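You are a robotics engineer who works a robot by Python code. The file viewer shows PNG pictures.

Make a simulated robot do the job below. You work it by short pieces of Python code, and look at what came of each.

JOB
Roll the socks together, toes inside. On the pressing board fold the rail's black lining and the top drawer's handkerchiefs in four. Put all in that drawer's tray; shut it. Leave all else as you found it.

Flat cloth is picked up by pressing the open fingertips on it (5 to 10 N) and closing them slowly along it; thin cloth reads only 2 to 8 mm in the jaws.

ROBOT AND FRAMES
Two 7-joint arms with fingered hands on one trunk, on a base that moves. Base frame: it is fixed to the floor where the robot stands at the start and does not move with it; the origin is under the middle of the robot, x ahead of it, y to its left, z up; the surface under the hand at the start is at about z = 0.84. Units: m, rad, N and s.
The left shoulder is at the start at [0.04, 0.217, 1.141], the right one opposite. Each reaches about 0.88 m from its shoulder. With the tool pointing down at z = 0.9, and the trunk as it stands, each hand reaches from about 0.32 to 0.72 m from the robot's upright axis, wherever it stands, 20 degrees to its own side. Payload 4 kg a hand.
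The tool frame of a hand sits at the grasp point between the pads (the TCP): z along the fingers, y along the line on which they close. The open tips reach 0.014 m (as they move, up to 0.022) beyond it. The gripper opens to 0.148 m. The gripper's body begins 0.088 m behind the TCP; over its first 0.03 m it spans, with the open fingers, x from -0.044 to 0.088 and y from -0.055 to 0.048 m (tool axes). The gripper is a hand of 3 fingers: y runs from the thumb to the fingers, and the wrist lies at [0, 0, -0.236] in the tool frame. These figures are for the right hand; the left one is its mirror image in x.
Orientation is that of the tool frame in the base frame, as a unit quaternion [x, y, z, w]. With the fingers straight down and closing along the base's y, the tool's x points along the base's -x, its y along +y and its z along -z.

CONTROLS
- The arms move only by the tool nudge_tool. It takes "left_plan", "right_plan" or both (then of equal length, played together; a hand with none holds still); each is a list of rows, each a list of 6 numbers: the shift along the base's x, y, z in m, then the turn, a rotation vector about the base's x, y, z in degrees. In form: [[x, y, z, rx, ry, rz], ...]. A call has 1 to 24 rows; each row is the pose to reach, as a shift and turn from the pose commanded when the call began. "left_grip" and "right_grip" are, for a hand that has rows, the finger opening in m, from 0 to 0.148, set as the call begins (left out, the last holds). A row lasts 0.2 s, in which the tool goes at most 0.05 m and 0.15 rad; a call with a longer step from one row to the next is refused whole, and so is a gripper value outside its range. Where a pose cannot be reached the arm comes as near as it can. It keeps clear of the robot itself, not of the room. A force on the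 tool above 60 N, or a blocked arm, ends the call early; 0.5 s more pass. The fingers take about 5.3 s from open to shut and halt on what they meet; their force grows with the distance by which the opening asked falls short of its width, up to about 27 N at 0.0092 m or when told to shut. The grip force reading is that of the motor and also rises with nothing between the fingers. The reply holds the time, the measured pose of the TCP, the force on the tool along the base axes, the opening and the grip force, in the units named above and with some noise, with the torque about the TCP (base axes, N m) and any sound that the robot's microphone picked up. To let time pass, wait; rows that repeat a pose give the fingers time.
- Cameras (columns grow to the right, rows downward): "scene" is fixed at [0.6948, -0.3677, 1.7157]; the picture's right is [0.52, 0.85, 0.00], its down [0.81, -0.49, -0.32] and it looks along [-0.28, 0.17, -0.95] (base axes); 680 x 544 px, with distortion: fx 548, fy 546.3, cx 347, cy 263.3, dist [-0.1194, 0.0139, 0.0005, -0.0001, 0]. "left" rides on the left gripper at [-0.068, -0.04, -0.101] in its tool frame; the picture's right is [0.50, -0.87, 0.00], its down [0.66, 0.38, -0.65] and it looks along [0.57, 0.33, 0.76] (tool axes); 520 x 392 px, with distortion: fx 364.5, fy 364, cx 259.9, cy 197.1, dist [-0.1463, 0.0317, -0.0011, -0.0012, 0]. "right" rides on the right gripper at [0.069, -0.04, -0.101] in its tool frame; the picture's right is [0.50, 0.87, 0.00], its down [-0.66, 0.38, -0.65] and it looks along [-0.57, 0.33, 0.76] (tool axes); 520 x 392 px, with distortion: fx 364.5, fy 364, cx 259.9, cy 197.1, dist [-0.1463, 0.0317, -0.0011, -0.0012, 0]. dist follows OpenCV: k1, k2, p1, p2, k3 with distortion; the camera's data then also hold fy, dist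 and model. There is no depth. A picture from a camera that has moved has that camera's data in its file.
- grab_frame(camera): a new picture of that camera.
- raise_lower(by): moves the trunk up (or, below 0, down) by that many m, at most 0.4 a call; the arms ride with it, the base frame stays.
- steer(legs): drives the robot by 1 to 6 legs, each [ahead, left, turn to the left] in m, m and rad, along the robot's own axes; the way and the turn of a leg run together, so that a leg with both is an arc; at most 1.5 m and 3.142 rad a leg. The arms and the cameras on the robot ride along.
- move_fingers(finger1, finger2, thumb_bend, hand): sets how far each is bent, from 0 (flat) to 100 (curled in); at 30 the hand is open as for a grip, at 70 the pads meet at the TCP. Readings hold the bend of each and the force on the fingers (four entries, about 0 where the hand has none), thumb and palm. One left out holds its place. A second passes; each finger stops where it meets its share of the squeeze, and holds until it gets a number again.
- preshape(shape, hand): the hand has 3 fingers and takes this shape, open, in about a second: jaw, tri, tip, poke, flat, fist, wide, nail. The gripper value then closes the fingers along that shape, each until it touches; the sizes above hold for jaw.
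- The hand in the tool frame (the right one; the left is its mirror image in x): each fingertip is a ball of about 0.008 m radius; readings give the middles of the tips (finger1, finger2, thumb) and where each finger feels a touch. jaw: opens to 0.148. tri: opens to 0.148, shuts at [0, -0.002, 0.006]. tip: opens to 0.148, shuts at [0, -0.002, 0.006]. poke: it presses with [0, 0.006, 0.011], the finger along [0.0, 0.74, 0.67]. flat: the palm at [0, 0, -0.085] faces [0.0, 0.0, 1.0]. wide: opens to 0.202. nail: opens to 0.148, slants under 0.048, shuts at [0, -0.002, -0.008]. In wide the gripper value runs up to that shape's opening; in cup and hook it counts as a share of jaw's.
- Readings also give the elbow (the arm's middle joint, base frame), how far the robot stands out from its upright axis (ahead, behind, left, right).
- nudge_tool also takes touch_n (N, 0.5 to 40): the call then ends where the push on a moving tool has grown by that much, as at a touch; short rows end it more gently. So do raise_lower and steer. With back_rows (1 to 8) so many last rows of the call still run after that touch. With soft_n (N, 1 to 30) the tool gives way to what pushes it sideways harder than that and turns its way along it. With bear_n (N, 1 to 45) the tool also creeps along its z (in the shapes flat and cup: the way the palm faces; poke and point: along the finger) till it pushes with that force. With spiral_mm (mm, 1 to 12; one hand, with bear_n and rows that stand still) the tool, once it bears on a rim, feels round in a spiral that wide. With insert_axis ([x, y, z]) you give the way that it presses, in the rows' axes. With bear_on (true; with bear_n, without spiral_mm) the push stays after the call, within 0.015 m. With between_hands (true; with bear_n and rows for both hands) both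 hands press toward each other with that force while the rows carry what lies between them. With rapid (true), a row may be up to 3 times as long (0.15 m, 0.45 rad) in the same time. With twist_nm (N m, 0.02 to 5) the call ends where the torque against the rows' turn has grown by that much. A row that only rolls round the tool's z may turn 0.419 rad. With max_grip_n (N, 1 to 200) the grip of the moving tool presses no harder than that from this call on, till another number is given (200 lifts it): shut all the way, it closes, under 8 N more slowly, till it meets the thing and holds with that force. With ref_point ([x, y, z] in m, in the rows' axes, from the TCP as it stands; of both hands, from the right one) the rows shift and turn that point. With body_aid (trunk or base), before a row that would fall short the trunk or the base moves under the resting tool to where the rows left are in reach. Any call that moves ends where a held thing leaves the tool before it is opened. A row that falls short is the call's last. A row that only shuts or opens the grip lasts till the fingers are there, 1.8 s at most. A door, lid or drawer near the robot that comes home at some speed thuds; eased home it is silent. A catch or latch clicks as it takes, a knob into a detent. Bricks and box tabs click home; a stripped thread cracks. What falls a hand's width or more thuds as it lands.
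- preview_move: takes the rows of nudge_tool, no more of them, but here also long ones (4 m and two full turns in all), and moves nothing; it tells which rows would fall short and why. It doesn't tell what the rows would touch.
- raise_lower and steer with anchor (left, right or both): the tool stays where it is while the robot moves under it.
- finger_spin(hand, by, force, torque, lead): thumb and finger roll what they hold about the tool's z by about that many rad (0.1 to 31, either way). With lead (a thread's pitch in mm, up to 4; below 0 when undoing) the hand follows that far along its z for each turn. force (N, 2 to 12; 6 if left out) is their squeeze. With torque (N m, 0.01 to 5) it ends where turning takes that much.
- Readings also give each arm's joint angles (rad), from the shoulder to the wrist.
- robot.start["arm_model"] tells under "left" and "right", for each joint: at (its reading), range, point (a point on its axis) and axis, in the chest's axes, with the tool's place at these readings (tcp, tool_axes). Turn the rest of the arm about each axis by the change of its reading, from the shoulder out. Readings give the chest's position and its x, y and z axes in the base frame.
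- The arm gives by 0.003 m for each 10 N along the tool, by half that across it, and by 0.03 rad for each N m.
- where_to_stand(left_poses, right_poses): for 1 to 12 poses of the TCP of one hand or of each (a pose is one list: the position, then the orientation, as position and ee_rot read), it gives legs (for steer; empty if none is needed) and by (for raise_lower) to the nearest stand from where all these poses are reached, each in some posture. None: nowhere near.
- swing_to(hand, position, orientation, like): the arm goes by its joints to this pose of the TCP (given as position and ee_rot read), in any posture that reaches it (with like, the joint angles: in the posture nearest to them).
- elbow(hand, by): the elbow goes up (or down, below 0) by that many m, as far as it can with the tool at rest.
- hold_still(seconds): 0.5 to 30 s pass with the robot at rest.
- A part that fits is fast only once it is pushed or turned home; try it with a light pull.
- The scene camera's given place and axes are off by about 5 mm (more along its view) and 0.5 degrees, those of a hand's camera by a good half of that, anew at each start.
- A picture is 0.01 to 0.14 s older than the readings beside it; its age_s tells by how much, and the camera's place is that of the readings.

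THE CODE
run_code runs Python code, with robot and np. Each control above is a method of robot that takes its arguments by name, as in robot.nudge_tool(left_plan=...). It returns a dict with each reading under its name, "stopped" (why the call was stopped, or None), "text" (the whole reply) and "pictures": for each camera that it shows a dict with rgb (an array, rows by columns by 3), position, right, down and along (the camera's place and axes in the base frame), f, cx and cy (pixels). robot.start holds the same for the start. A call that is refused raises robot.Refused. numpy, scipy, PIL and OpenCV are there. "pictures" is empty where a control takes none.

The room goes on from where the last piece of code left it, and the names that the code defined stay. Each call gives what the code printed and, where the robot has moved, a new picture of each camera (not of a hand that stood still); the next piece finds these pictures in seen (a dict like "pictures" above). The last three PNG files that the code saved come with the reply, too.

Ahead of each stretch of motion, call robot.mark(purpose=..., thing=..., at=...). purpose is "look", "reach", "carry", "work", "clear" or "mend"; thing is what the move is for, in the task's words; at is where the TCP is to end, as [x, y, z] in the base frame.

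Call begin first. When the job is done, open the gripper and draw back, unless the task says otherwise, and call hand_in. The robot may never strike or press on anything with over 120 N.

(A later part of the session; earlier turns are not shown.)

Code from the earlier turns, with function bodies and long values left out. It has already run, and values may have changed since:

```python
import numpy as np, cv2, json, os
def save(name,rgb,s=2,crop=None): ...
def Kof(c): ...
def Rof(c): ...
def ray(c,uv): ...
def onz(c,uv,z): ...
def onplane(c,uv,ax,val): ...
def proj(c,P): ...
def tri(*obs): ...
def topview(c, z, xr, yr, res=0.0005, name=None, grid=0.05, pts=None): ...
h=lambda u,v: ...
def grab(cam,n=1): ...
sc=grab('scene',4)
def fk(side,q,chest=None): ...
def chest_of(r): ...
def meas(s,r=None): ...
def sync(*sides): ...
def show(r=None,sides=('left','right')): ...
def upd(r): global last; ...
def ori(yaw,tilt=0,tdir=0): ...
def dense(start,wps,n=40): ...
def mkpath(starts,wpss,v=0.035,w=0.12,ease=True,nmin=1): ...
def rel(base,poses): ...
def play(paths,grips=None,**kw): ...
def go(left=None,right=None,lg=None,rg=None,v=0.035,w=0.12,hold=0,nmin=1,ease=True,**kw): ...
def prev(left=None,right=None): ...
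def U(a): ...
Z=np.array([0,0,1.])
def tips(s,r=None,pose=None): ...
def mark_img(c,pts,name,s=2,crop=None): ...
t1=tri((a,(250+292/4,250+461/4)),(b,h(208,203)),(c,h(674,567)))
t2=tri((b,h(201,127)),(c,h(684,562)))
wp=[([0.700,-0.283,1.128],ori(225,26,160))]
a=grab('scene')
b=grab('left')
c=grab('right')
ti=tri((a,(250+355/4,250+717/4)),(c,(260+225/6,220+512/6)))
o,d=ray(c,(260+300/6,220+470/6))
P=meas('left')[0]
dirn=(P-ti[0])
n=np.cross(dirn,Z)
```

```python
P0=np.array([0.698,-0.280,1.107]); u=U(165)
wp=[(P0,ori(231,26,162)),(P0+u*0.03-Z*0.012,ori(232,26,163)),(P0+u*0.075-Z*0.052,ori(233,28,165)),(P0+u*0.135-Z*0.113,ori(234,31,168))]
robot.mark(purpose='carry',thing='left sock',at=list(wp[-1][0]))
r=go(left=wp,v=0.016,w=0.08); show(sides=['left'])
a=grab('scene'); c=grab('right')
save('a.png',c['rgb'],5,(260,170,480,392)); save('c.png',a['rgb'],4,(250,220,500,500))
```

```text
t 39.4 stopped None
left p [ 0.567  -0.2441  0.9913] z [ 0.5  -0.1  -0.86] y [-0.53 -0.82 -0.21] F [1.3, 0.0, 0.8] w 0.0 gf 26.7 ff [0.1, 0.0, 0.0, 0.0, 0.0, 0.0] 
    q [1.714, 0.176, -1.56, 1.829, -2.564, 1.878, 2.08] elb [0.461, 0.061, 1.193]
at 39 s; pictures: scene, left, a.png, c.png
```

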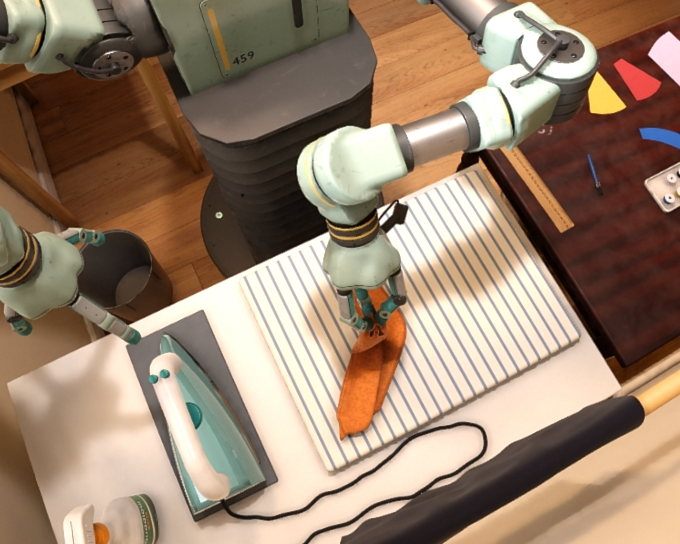

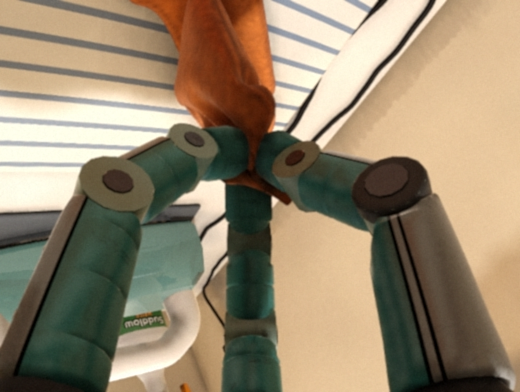

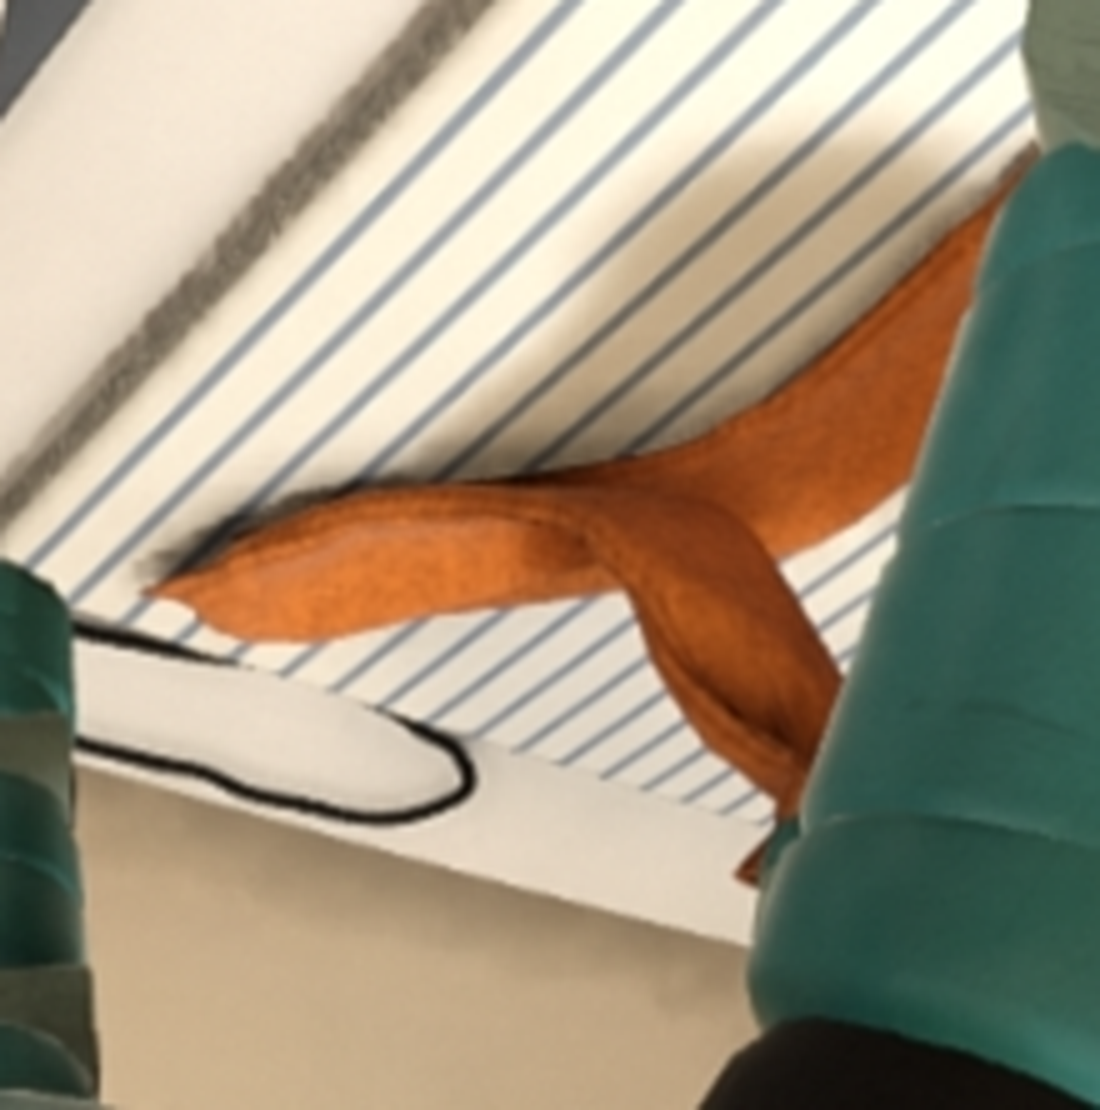

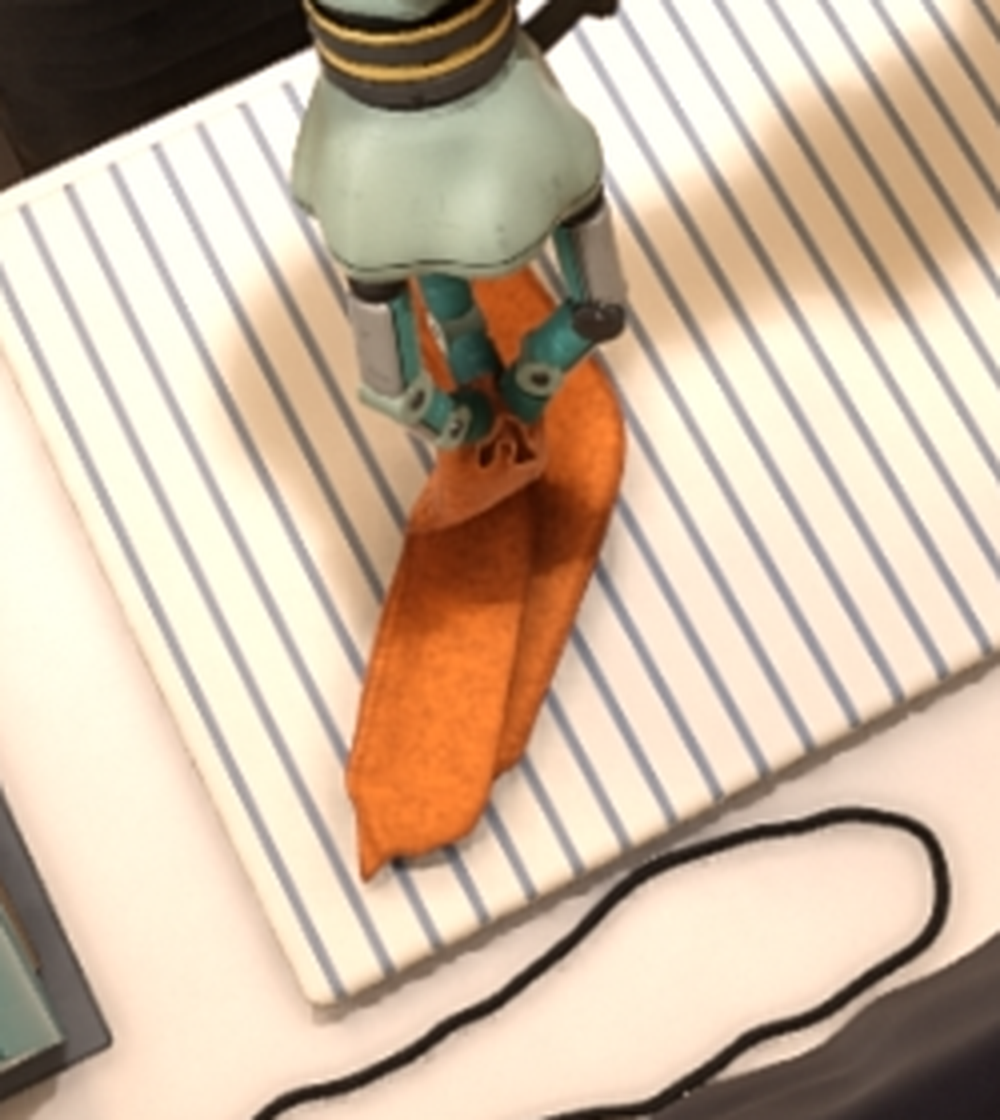

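```python
def sockmask(rgb):
    f=rgb.astype(float); return ((f[...,0]-f[...,2])>0.45*f[...,0])&(f[...,0]>70)&(f[...,1]<0.68*f[...,0])
XR,YR,RES=(0.38,0.76),(-0.42,-0.10),0.0004
mA=sockmask(topview(sc,0.868,XR,YR,RES,grid=0)).astype(np.uint8)
cA=max(cv2.findContours(mA,cv2.RETR_EXTERNAL,cv2.CHAIN_APPROX_NONE)[0],key=lambda c:cv2.contourArea(c)*(c[:,0,0].mean()>200))
ptsA=np.stack([XR[1]-cA[::12,0,1]*RES,YR[1]-cA[::12,0,0]*RES],1)
topview(a,0.872,XR,YR,RES,'top.png',pts=ptsA)
```

```text
at 39 s; pictures: top.png
```

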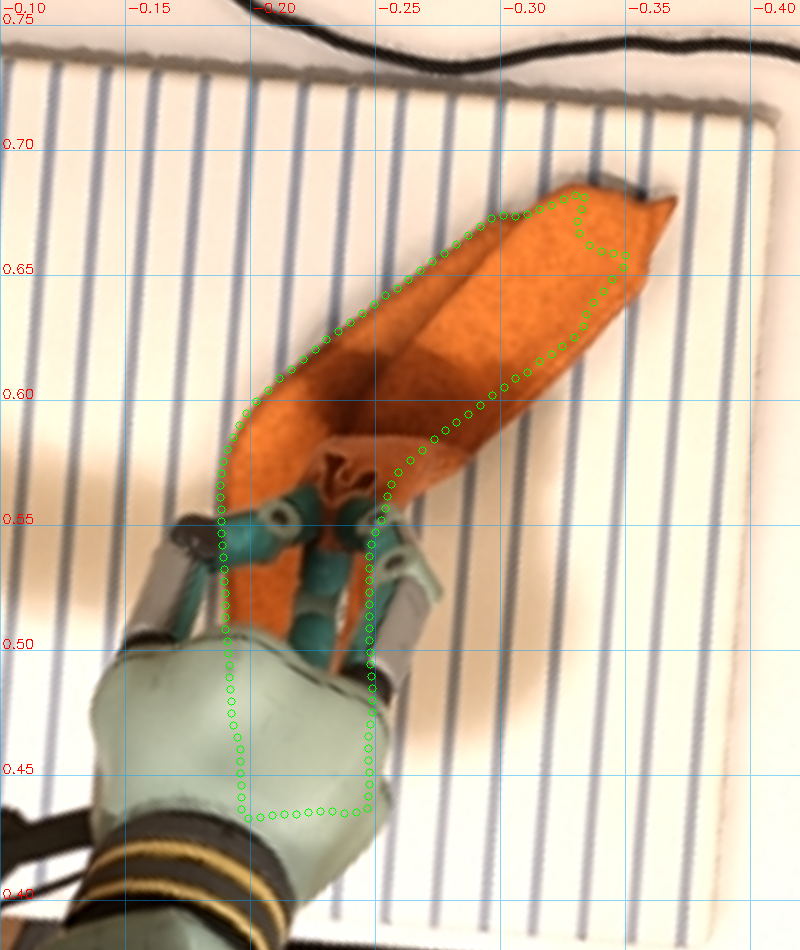

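```python
wp=[([0.545,-0.205,0.985],ori(234,32,168)),([0.520,-0.172,0.972],ori(234,33,168))]
robot.mark(purpose='carry',thing='left sock',at=list(wp[-1][0]))
r=go(left=wp,v=0.014,w=0.08); show(sides=['left'])
a=grab('scene'); c=grab('right')
save('a.png',c['rgb'],5,(260,170,480,392)); topview(a,0.872,XR,YR,RES,'top.png',pts=ptsA)
```

```text
t 41.6 stopped None
left p [ 0.5193 -0.1715  0.9694] z [ 0.53 -0.11 -0.84] y [-0.52 -0.82 -0.22] F [2.4, -0.6, -0.5] w 0.0 gf 27.6 ff [0.1, 0.0, 0.1, 0.0, 0.1, 0.1] 
    q [1.695, 0.358, -1.604, 2.194, -2.672, 1.946, 2.232] elb [0.455, 0.128, 1.183]
at 42 s; pictures: scene, left, a.png, top.png
```

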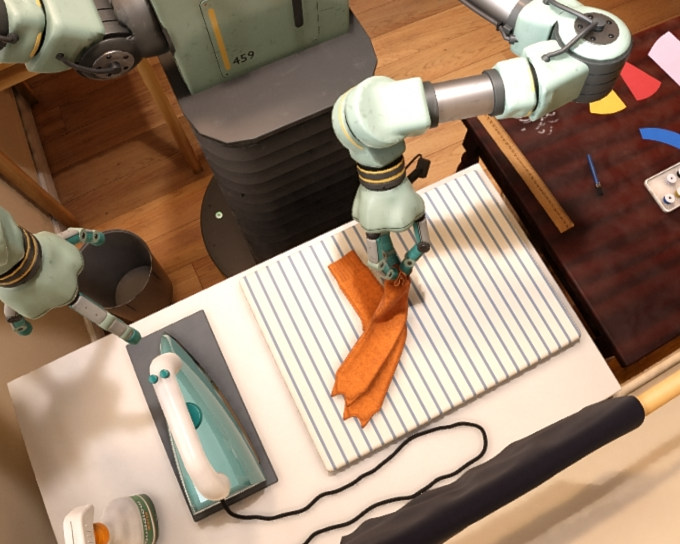

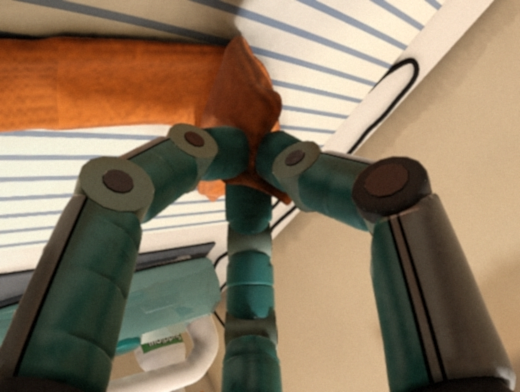

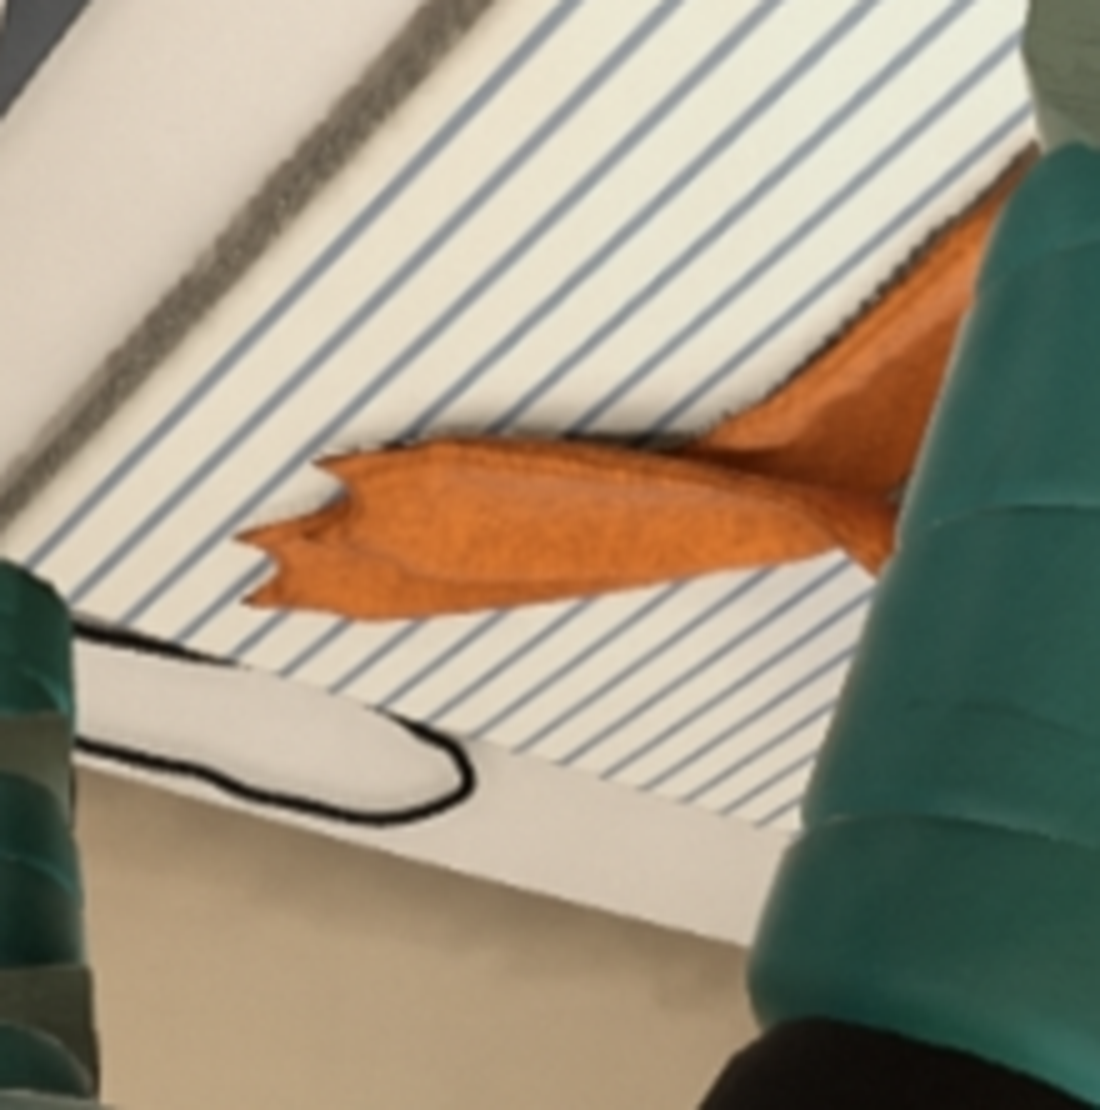

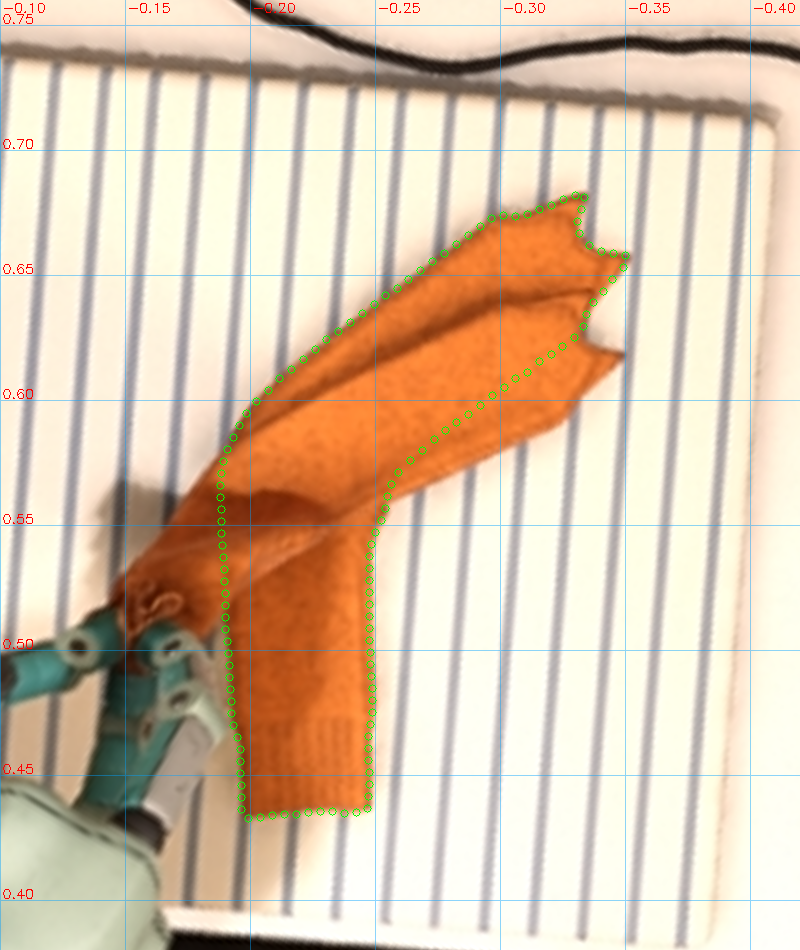

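```python
save('a.png',b['rgb'],6,(300,300,520,392))
for uv in [(506,346),(519,338),(519,385),(338,391)]:
    print(uv,[onplane(b,uv,0,x) for x in (0.74,0.76,0.78,0.80)])
for uv in [(341,540),(370,517),(440,480),(520,441),(630,396),(642,420)]:
    print(uv,[onz(sc,uv,z) for z in (1.1,1.2,1.3)])
```

```text
(506, 346) [array([ 0.74  , -0.2661,  1.2063]), array([ 0.76  , -0.2811,  1.2083]), array([ 0.78  , -0.2962,  1.2104]), array([ 0.8   , -0.3113,  1.2124])]
(519, 338) [array([ 0.74  , -0.261 ,  1.2058]), array([ 0.76  , -0.275 ,  1.2077]), array([ 0.78  , -0.289 ,  1.2097]), array([ 0.8   , -0.3031,  1.2116])]
(519, 385) [array([ 0.74  , -0.2694,  1.2171]), array([ 0.76  , -0.2852,  1.2213]), array([ 0.78  , -0.301 ,  1.2256]), array([ 0.8   , -0.3167,  1.2298])]
(338, 391) [array([ 0.74  , -0.3629,  1.1968]), array([ 0.76  , -0.3977,  1.1969]), array([ 0.78  , -0.4325,  1.197 ]), array([ 0.8   , -0.4674,  1.1971])]
(341, 540) [array([ 0.7727, -0.4225,  1.1   ]), array([ 0.76  , -0.4136,  1.2   ]), array([ 0.7474, -0.4047,  1.3   ])]
(370, 517) [array([ 0.7688, -0.3846,  1.1   ]), array([ 0.7568, -0.3818,  1.2   ]), array([ 0.7448, -0.3791,  1.3   ])]
(440, 480) [array([ 0.7764, -0.3012,  1.1   ]), array([ 0.7632, -0.312 ,  1.2   ]), array([ 0.7499, -0.3228,  1.3   ])]
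(520, 441) [array([ 0.7898, -0.2041,  1.1   ]), array([ 0.7744, -0.2307,  1.2   ]), array([ 0.7589, -0.2572,  1.3   ])]
(630, 396) [array([ 0.8201, -0.0666,  1.1   ]), array([ 0.7997, -0.1155,  1.2   ]), array([ 0.7794, -0.1644,  1.3   ])]
(642, 420) [array([ 0.8491, -0.0716,  1.1   ]), array([ 0.824 , -0.1197,  1.2   ]), array([ 0.7989, -0.1678,  1.3   ])]
at 42 s; pictures: a.png
```

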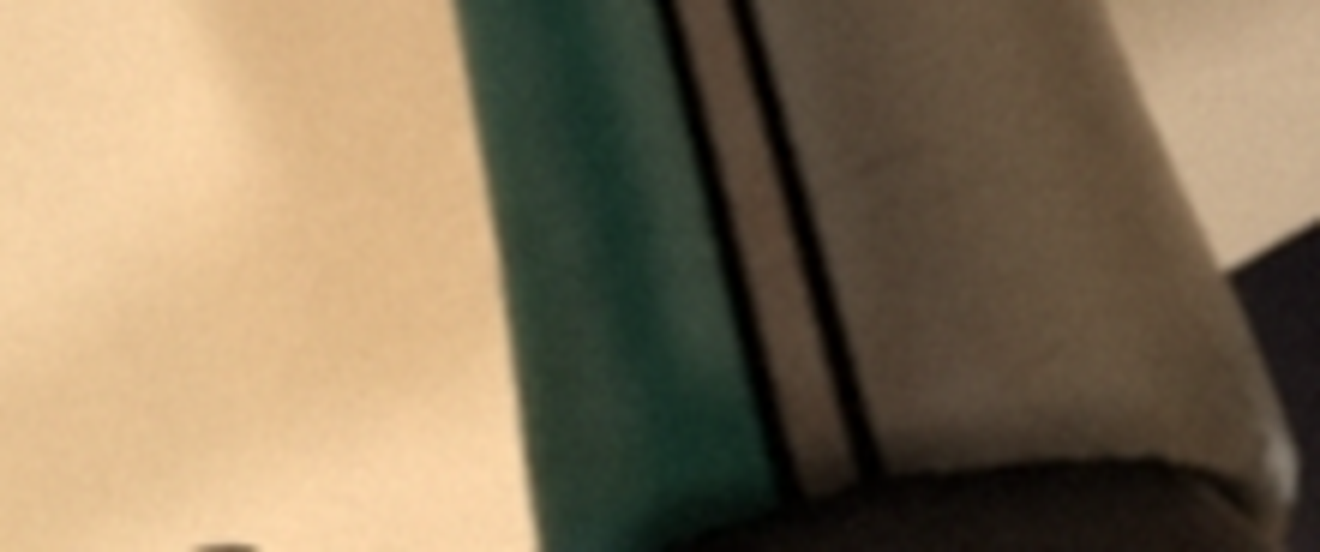

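```python
robot.mark(purpose='mend',thing='left sock',at=[0.718,-0.288,1.124])
r=go(left=[([0.575,-0.225,1.06],ori(230,30,165)),([0.64,-0.265,1.127],ori(227,28,162)),([0.718,-0.288,1.124],ori(226,28,160))],v=0.022)
P0=np.array([0.718,-0.288,1.124]); u=U(164)
wp=[(P0+u*0.02-Z*0.012,ori(226,28,161)),(P0+u*0.06-Z*0.033,ori(226,28,162)),(P0+u*0.10-Z*0.062,ori(227,29,164))]
robot.mark(purpose='carry',thing='left sock',at=list(wp[-1][0]))
r=go(left=wp,v=0.014); show(sides=['left'])
a=grab('scene'); c=grab('right')
save('a.png',c['rgb'],5,(260,170,480,392)); topview(a,0.872,XR,YR,RES,'top.png',pts=ptsA)
```

```text
t 48.2 stopped None
left p [ 0.6213 -0.2597  1.0592] z [ 0.47 -0.13 -0.87] y [-0.63 -0.75 -0.22] F [1.6, 0.1, 0.0] w 0.0 gf 26.9 ff [0.1, 0.1, 0.0, 0.1, 0.0, 0.0] 
    q [1.82, 0.131, -1.513, 1.51, -2.363, 1.794, 1.735] elb [0.453, 0.045, 1.232]
at 48 s; pictures: scene, left, a.png, top.png
```

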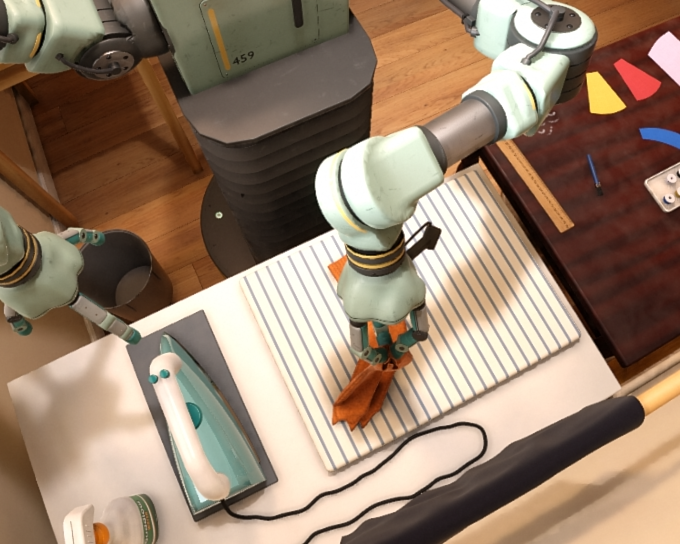

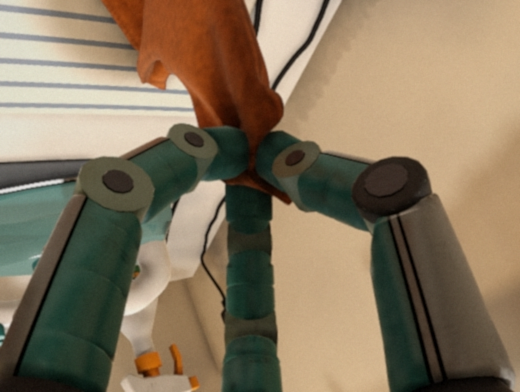

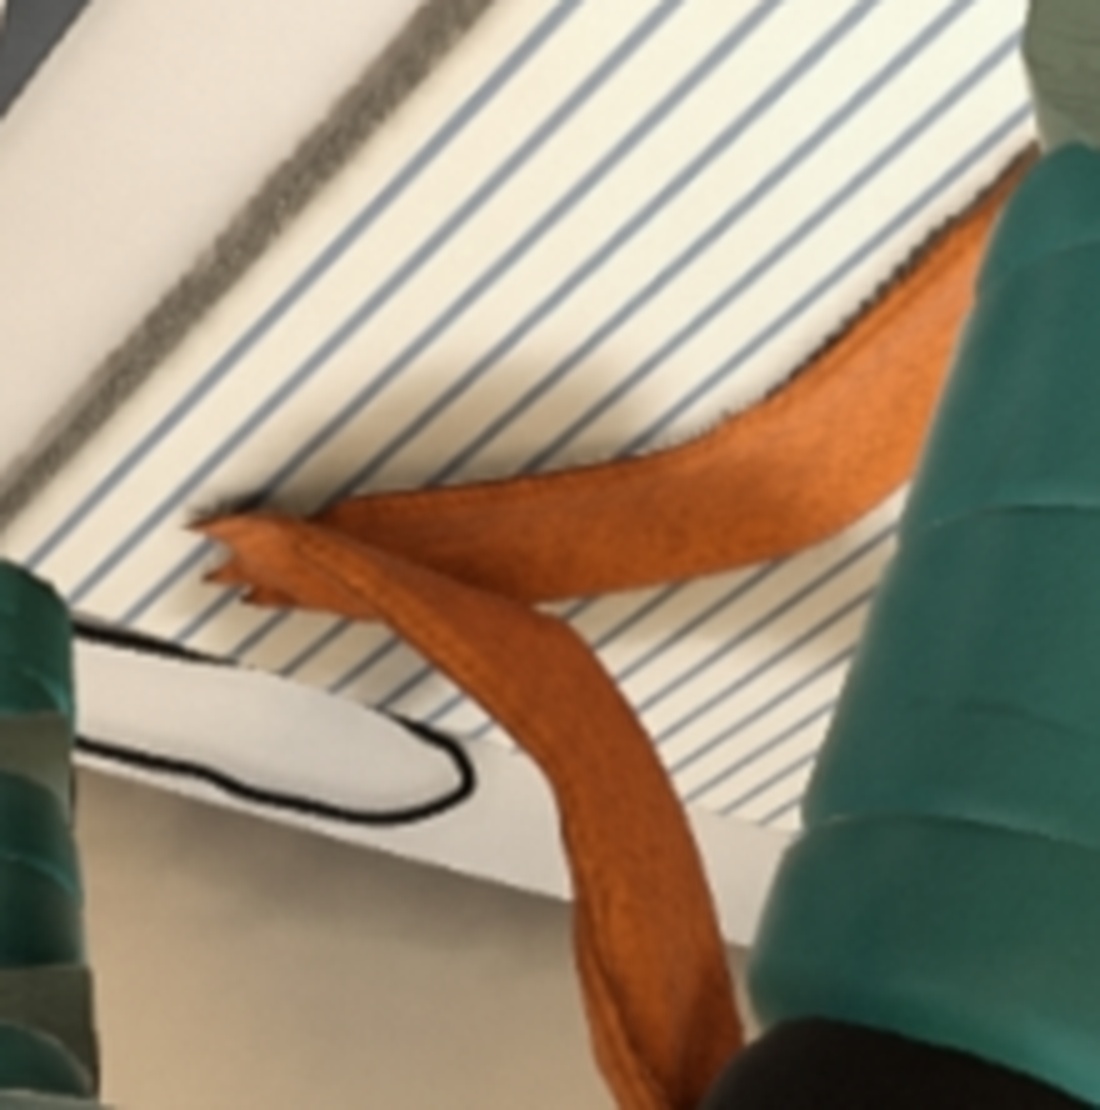

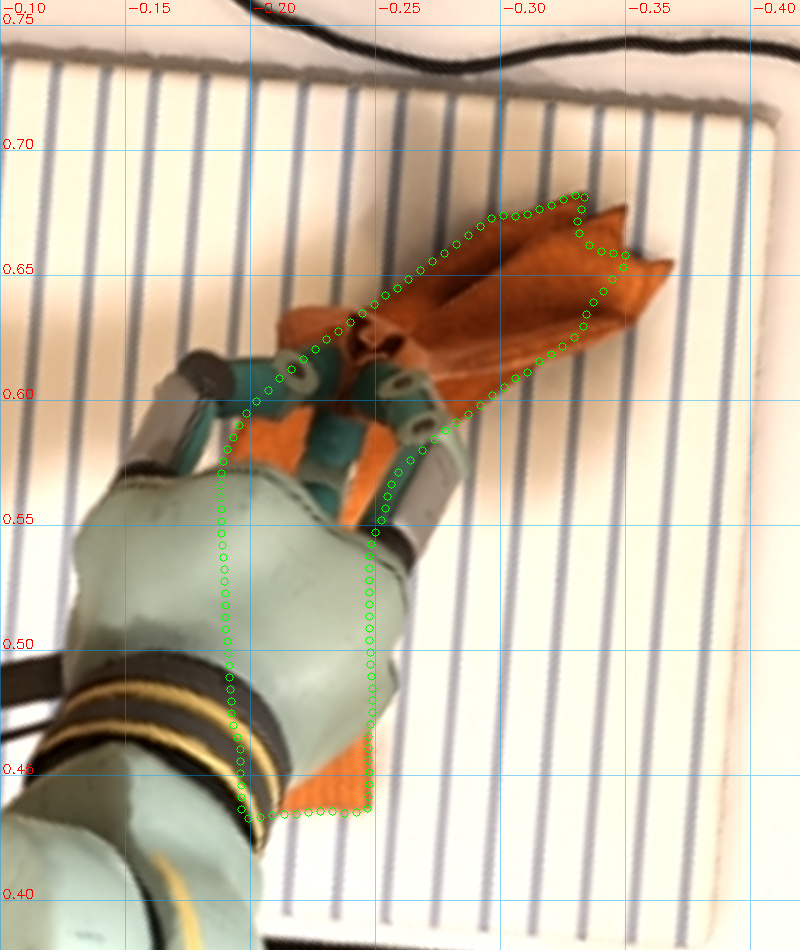

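```python
wp=[([0.592,-0.233,1.028],ori(229,30,166)),([0.547,-0.219,0.978],ori(233,32,170)),([0.505,-0.218,0.935],ori(237,34,175)),([0.475,-0.220,0.899],ori(240,36,178))]
prev(left=wp)
robot.mark(purpose='carry',thing='left sock',at=list(wp[-1][0]))
r=go(left=wp,v=0.016); show(sides=['left'])
a=grab('scene'); c=grab('right')
save('a.png',c['rgb'],5,(260,170,480,392)); topview(a,0.872,XR,YR,RES,'top.png',pts=ptsA)
```

```text
every row is in reach
left fingertips at the last pose, as now bent (base frame): [[0.471, -0.22, 0.886], [0.479, -0.229, 0.893], [0.481, -0.214, 0.893]]
t 52.6 stopped None
left p [ 0.4748 -0.2197  0.8964] z [ 0.58 -0.01 -0.81] y [-0.41 -0.87 -0.28] F [1.2, 0.7, -0.6] w 0.0 gf 26.7 ff [0.1, 0.0, 0.1, 0.1, 0.1, 0.1] 
    q [1.655, 0.068, -1.834, 2.168, -2.857, 2.061, 2.573] elb [0.462, 0.022, 1.1639]
at 53 s; pictures: scene, left, a.png, top.png
```

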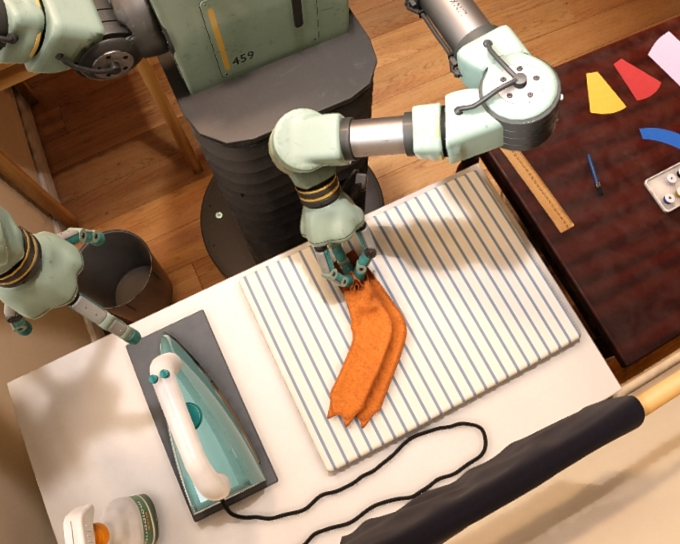

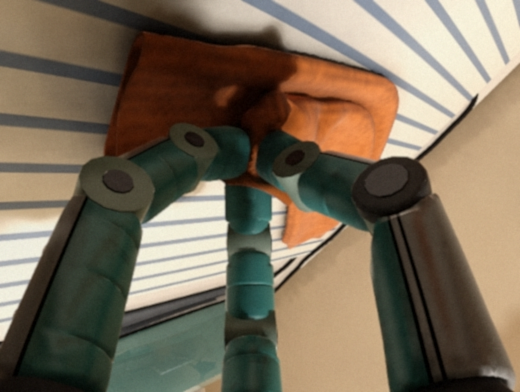

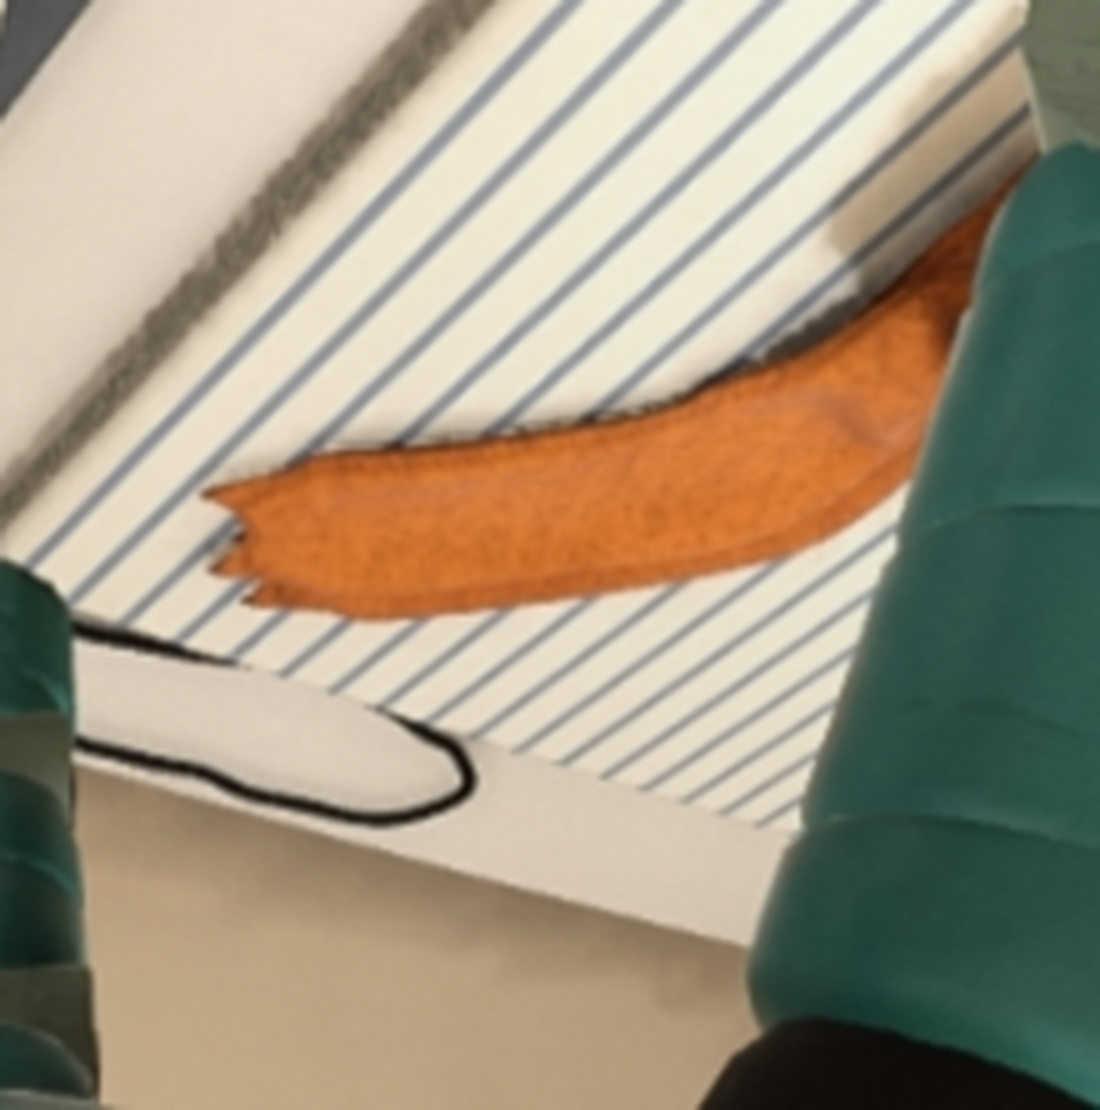

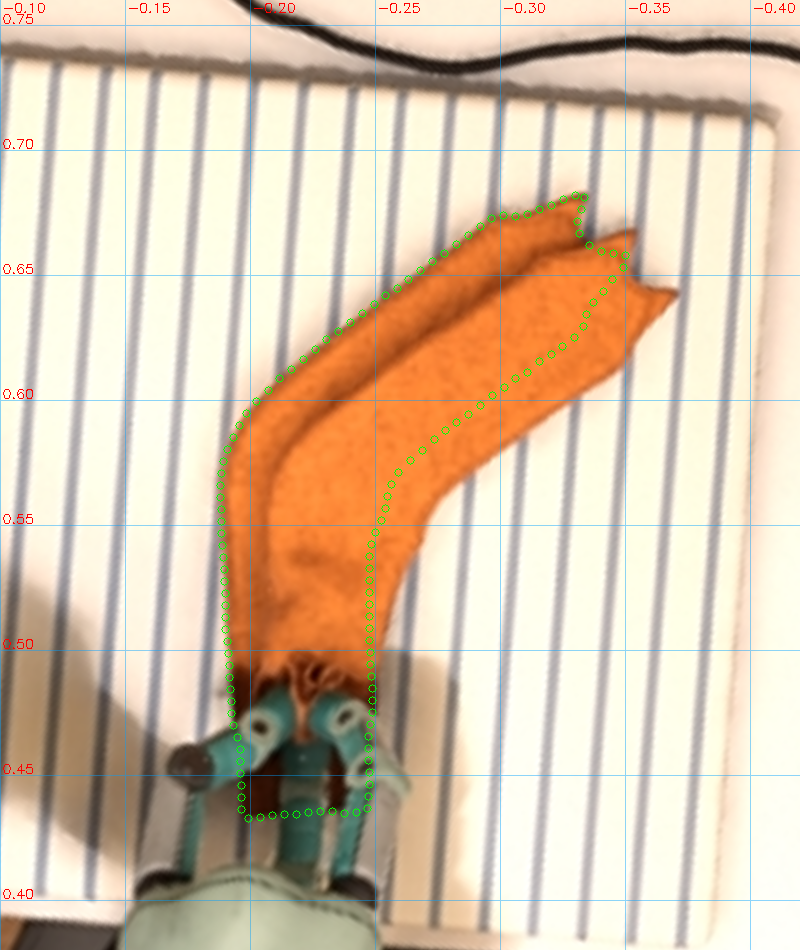

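```python
wp=[([0.486,-0.208,0.896],ori(256,32,178))]
prev(left=wp)
robot.mark(purpose='carry',thing='left sock',at=list(wp[-1][0]))
r=go(left=wp,v=0.006,w=0.06); show(sides=['left'])
a=grab('scene')
topview(a,0.872,XR,YR,RES,'top.png',pts=ptsA)
```

```text
every row is in reach
left fingertips at the last pose, as now bent (base frame): [[0.481, -0.21, 0.884], [0.492, -0.216, 0.891], [0.49, -0.201, 0.889]]
t 54.1 stopped None
left p [ 0.4854 -0.2079  0.8935] z [ 0.53 -0.02 -0.85] y [-0.21 -0.97 -0.11] F [1.1, 0.0, -0.2] w 0.0 gf 26.8 ff [0.0, 0.1, 0.1, 0.1, 0.0, 0.0] 
    q [1.58, 0.15, -1.74, 2.142, -2.857, 2.084, 2.702] elb [0.465, 0.052, 1.139]
at 54 s; pictures: scene, left, top.png
```

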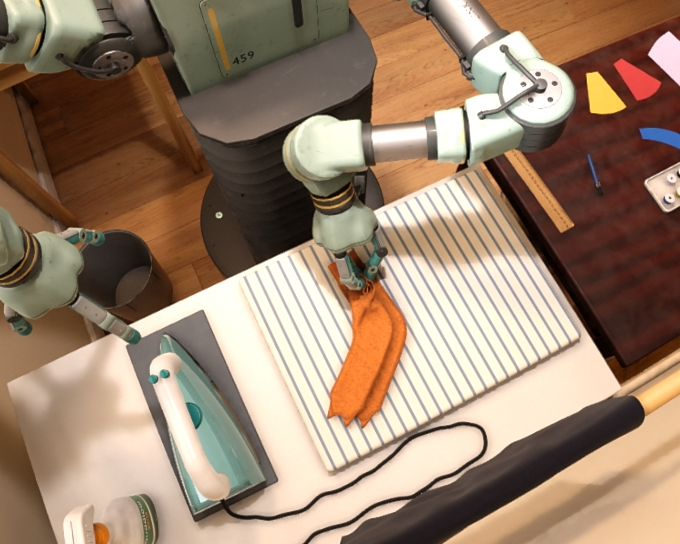

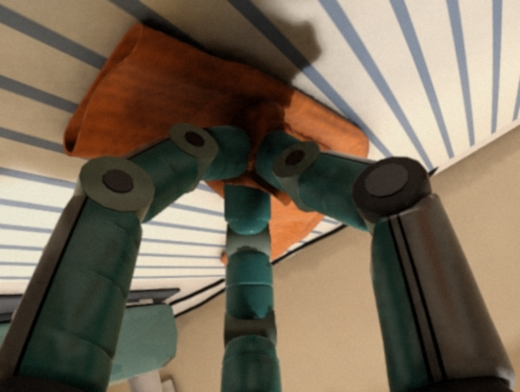

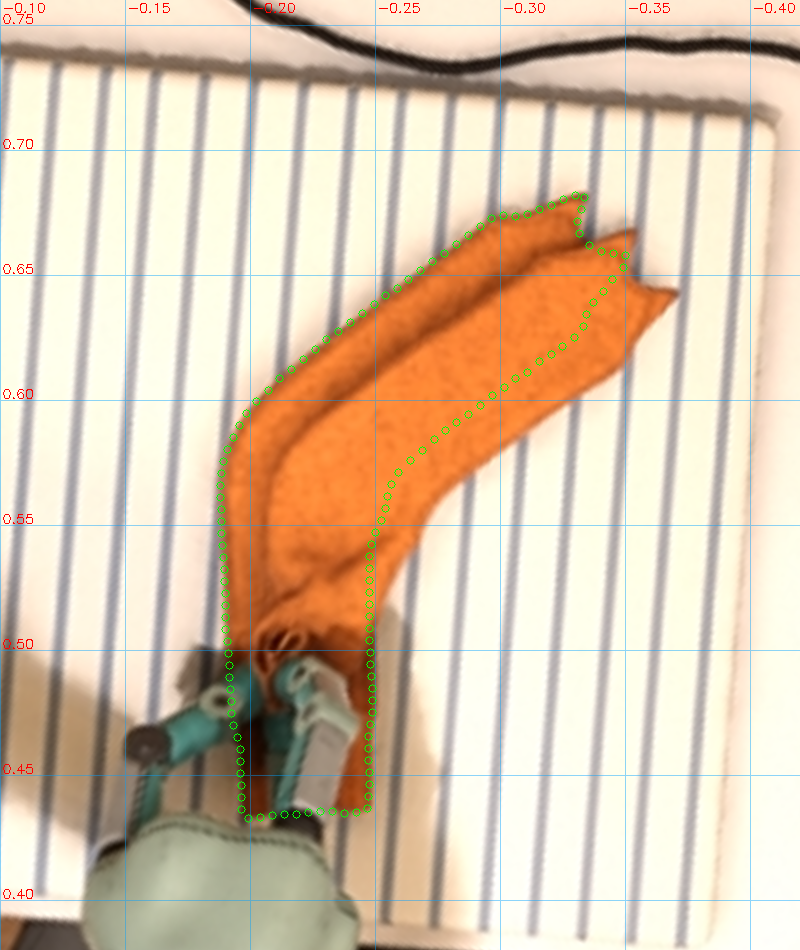

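```python
robot.mark(purpose='carry',thing='left sock',at=[0.471,-0.224,0.899])
r=go(left=[([0.471,-0.224,0.899],ori(240,32,178))],v=0.008,w=0.08)
robot.mark(purpose='clear',thing='left sock',at=[0.44,-0.12,0.99])
r=go(left=[([0.470,-0.224,0.906],ori(240,32,178))],lg=0.04,nmin=4,hold=3)
a0=grab('scene')
r=go(left=[([0.435,-0.224,0.925],ori(238,32,176)),([0.43,-0.18,0.97],ori(225,28,160)),([0.46,-0.08,0.99],ori(200,25,130))],v=0.025); show(sides=['left'])
a=grab('scene')
topview(a0,0.872,XR,YR,RES,'top0.png',pts=ptsA)
topview(a,0.872,XR,YR,RES,'top.png',pts=ptsA)
```

```text
t 59.6 stopped None
left p [ 0.46   -0.0794  0.9874] z [ 0.27 -0.32 -0.91] y [-0.92 -0.37 -0.14] F [1.2, -0.5, -0.2] w 0.0421 gf 0.1 ff [0.0, 0.1, 0.1, 0.0, 0.0, 0.0] 
    q [1.691, 0.806, -1.466, 2.379, -2.164, 1.593, 1.571] elb [0.389, 0.276, 1.178]
at 60 s; pictures: scene, left, top0.png, top.png
```

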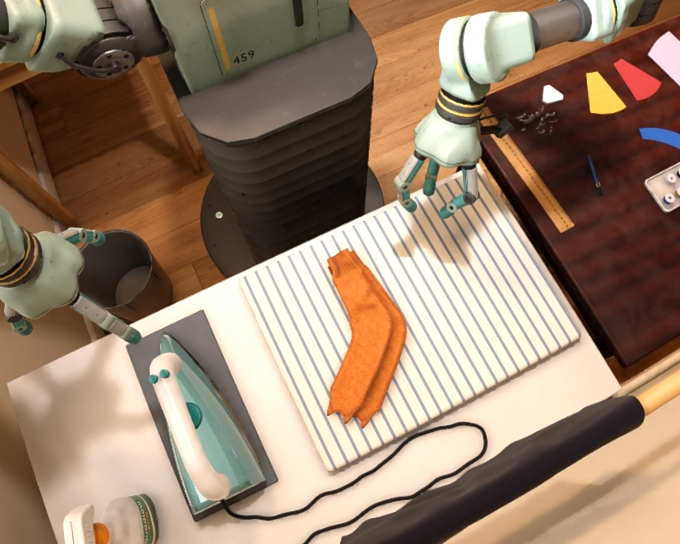

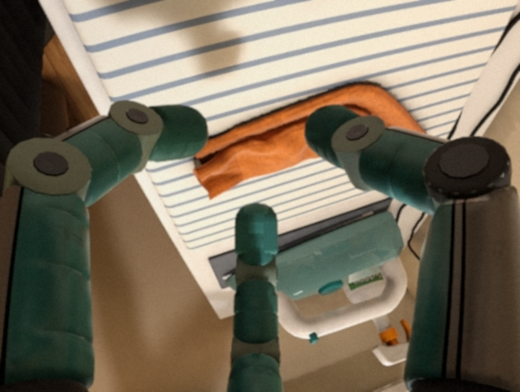

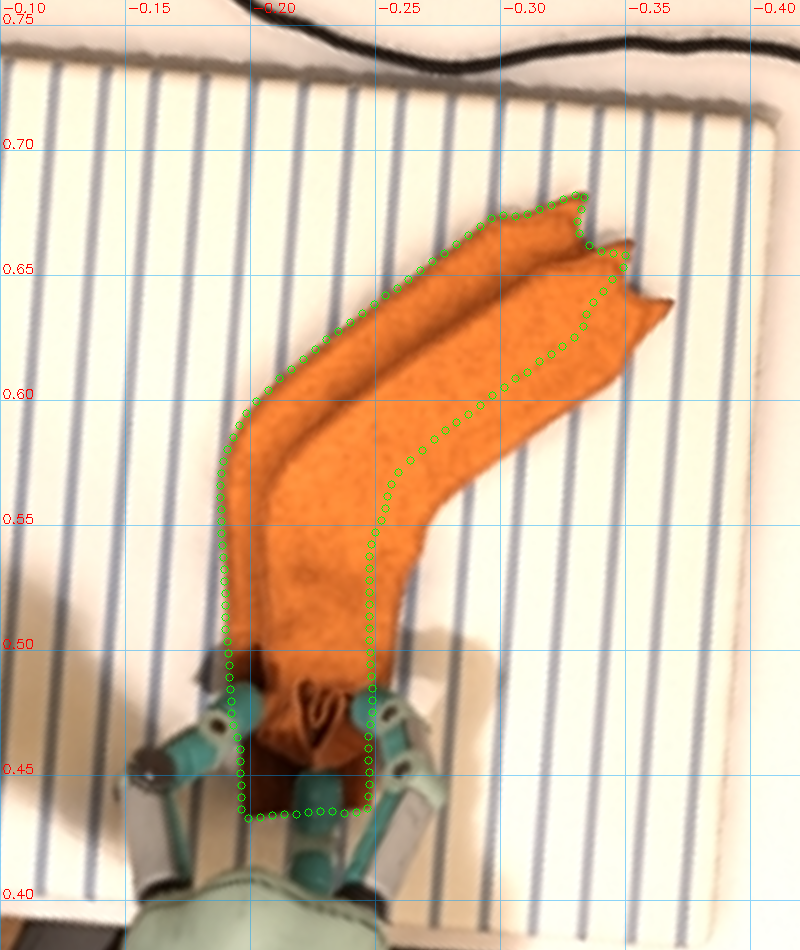

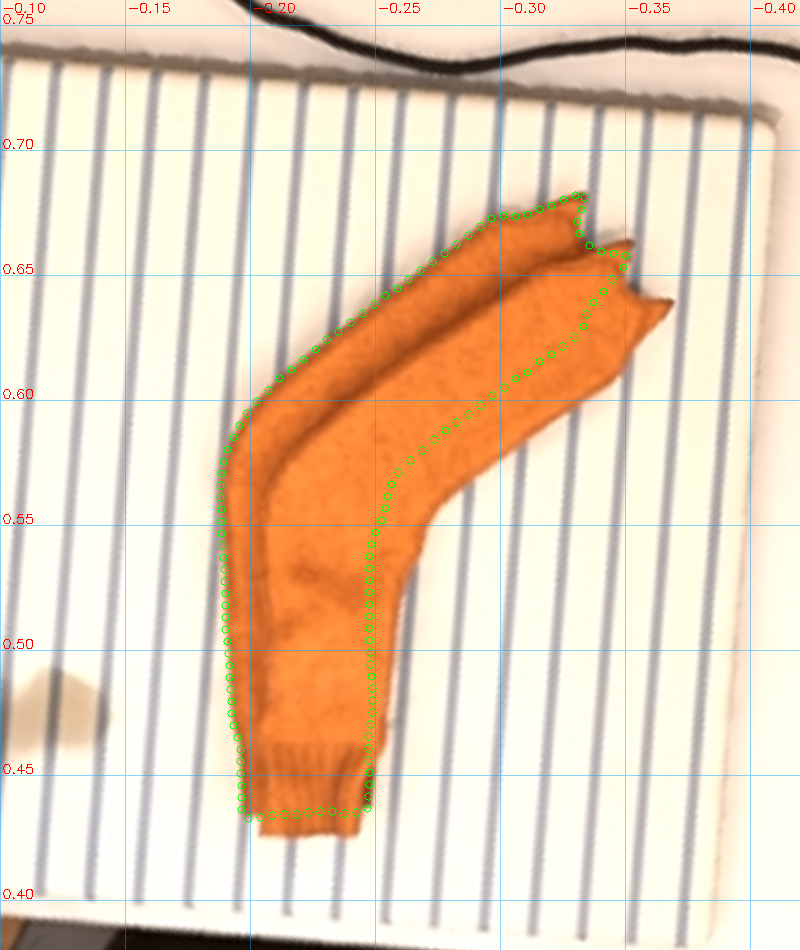

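```python
b=grab('left',3); c=grab('right',3)
save('a.png',b['rgb'],5,(180,60,440,220)); save('b.png',c['rgb'],6,(280,190,480,310))
print(tri((a,(328,416)),(c,(260+203/5,170+494/5))))
```

```text
(array([ 0.6412, -0.3682,  0.8703]), [0.0002, 0.0002])
at 60 s; pictures: a.png, b.png
```

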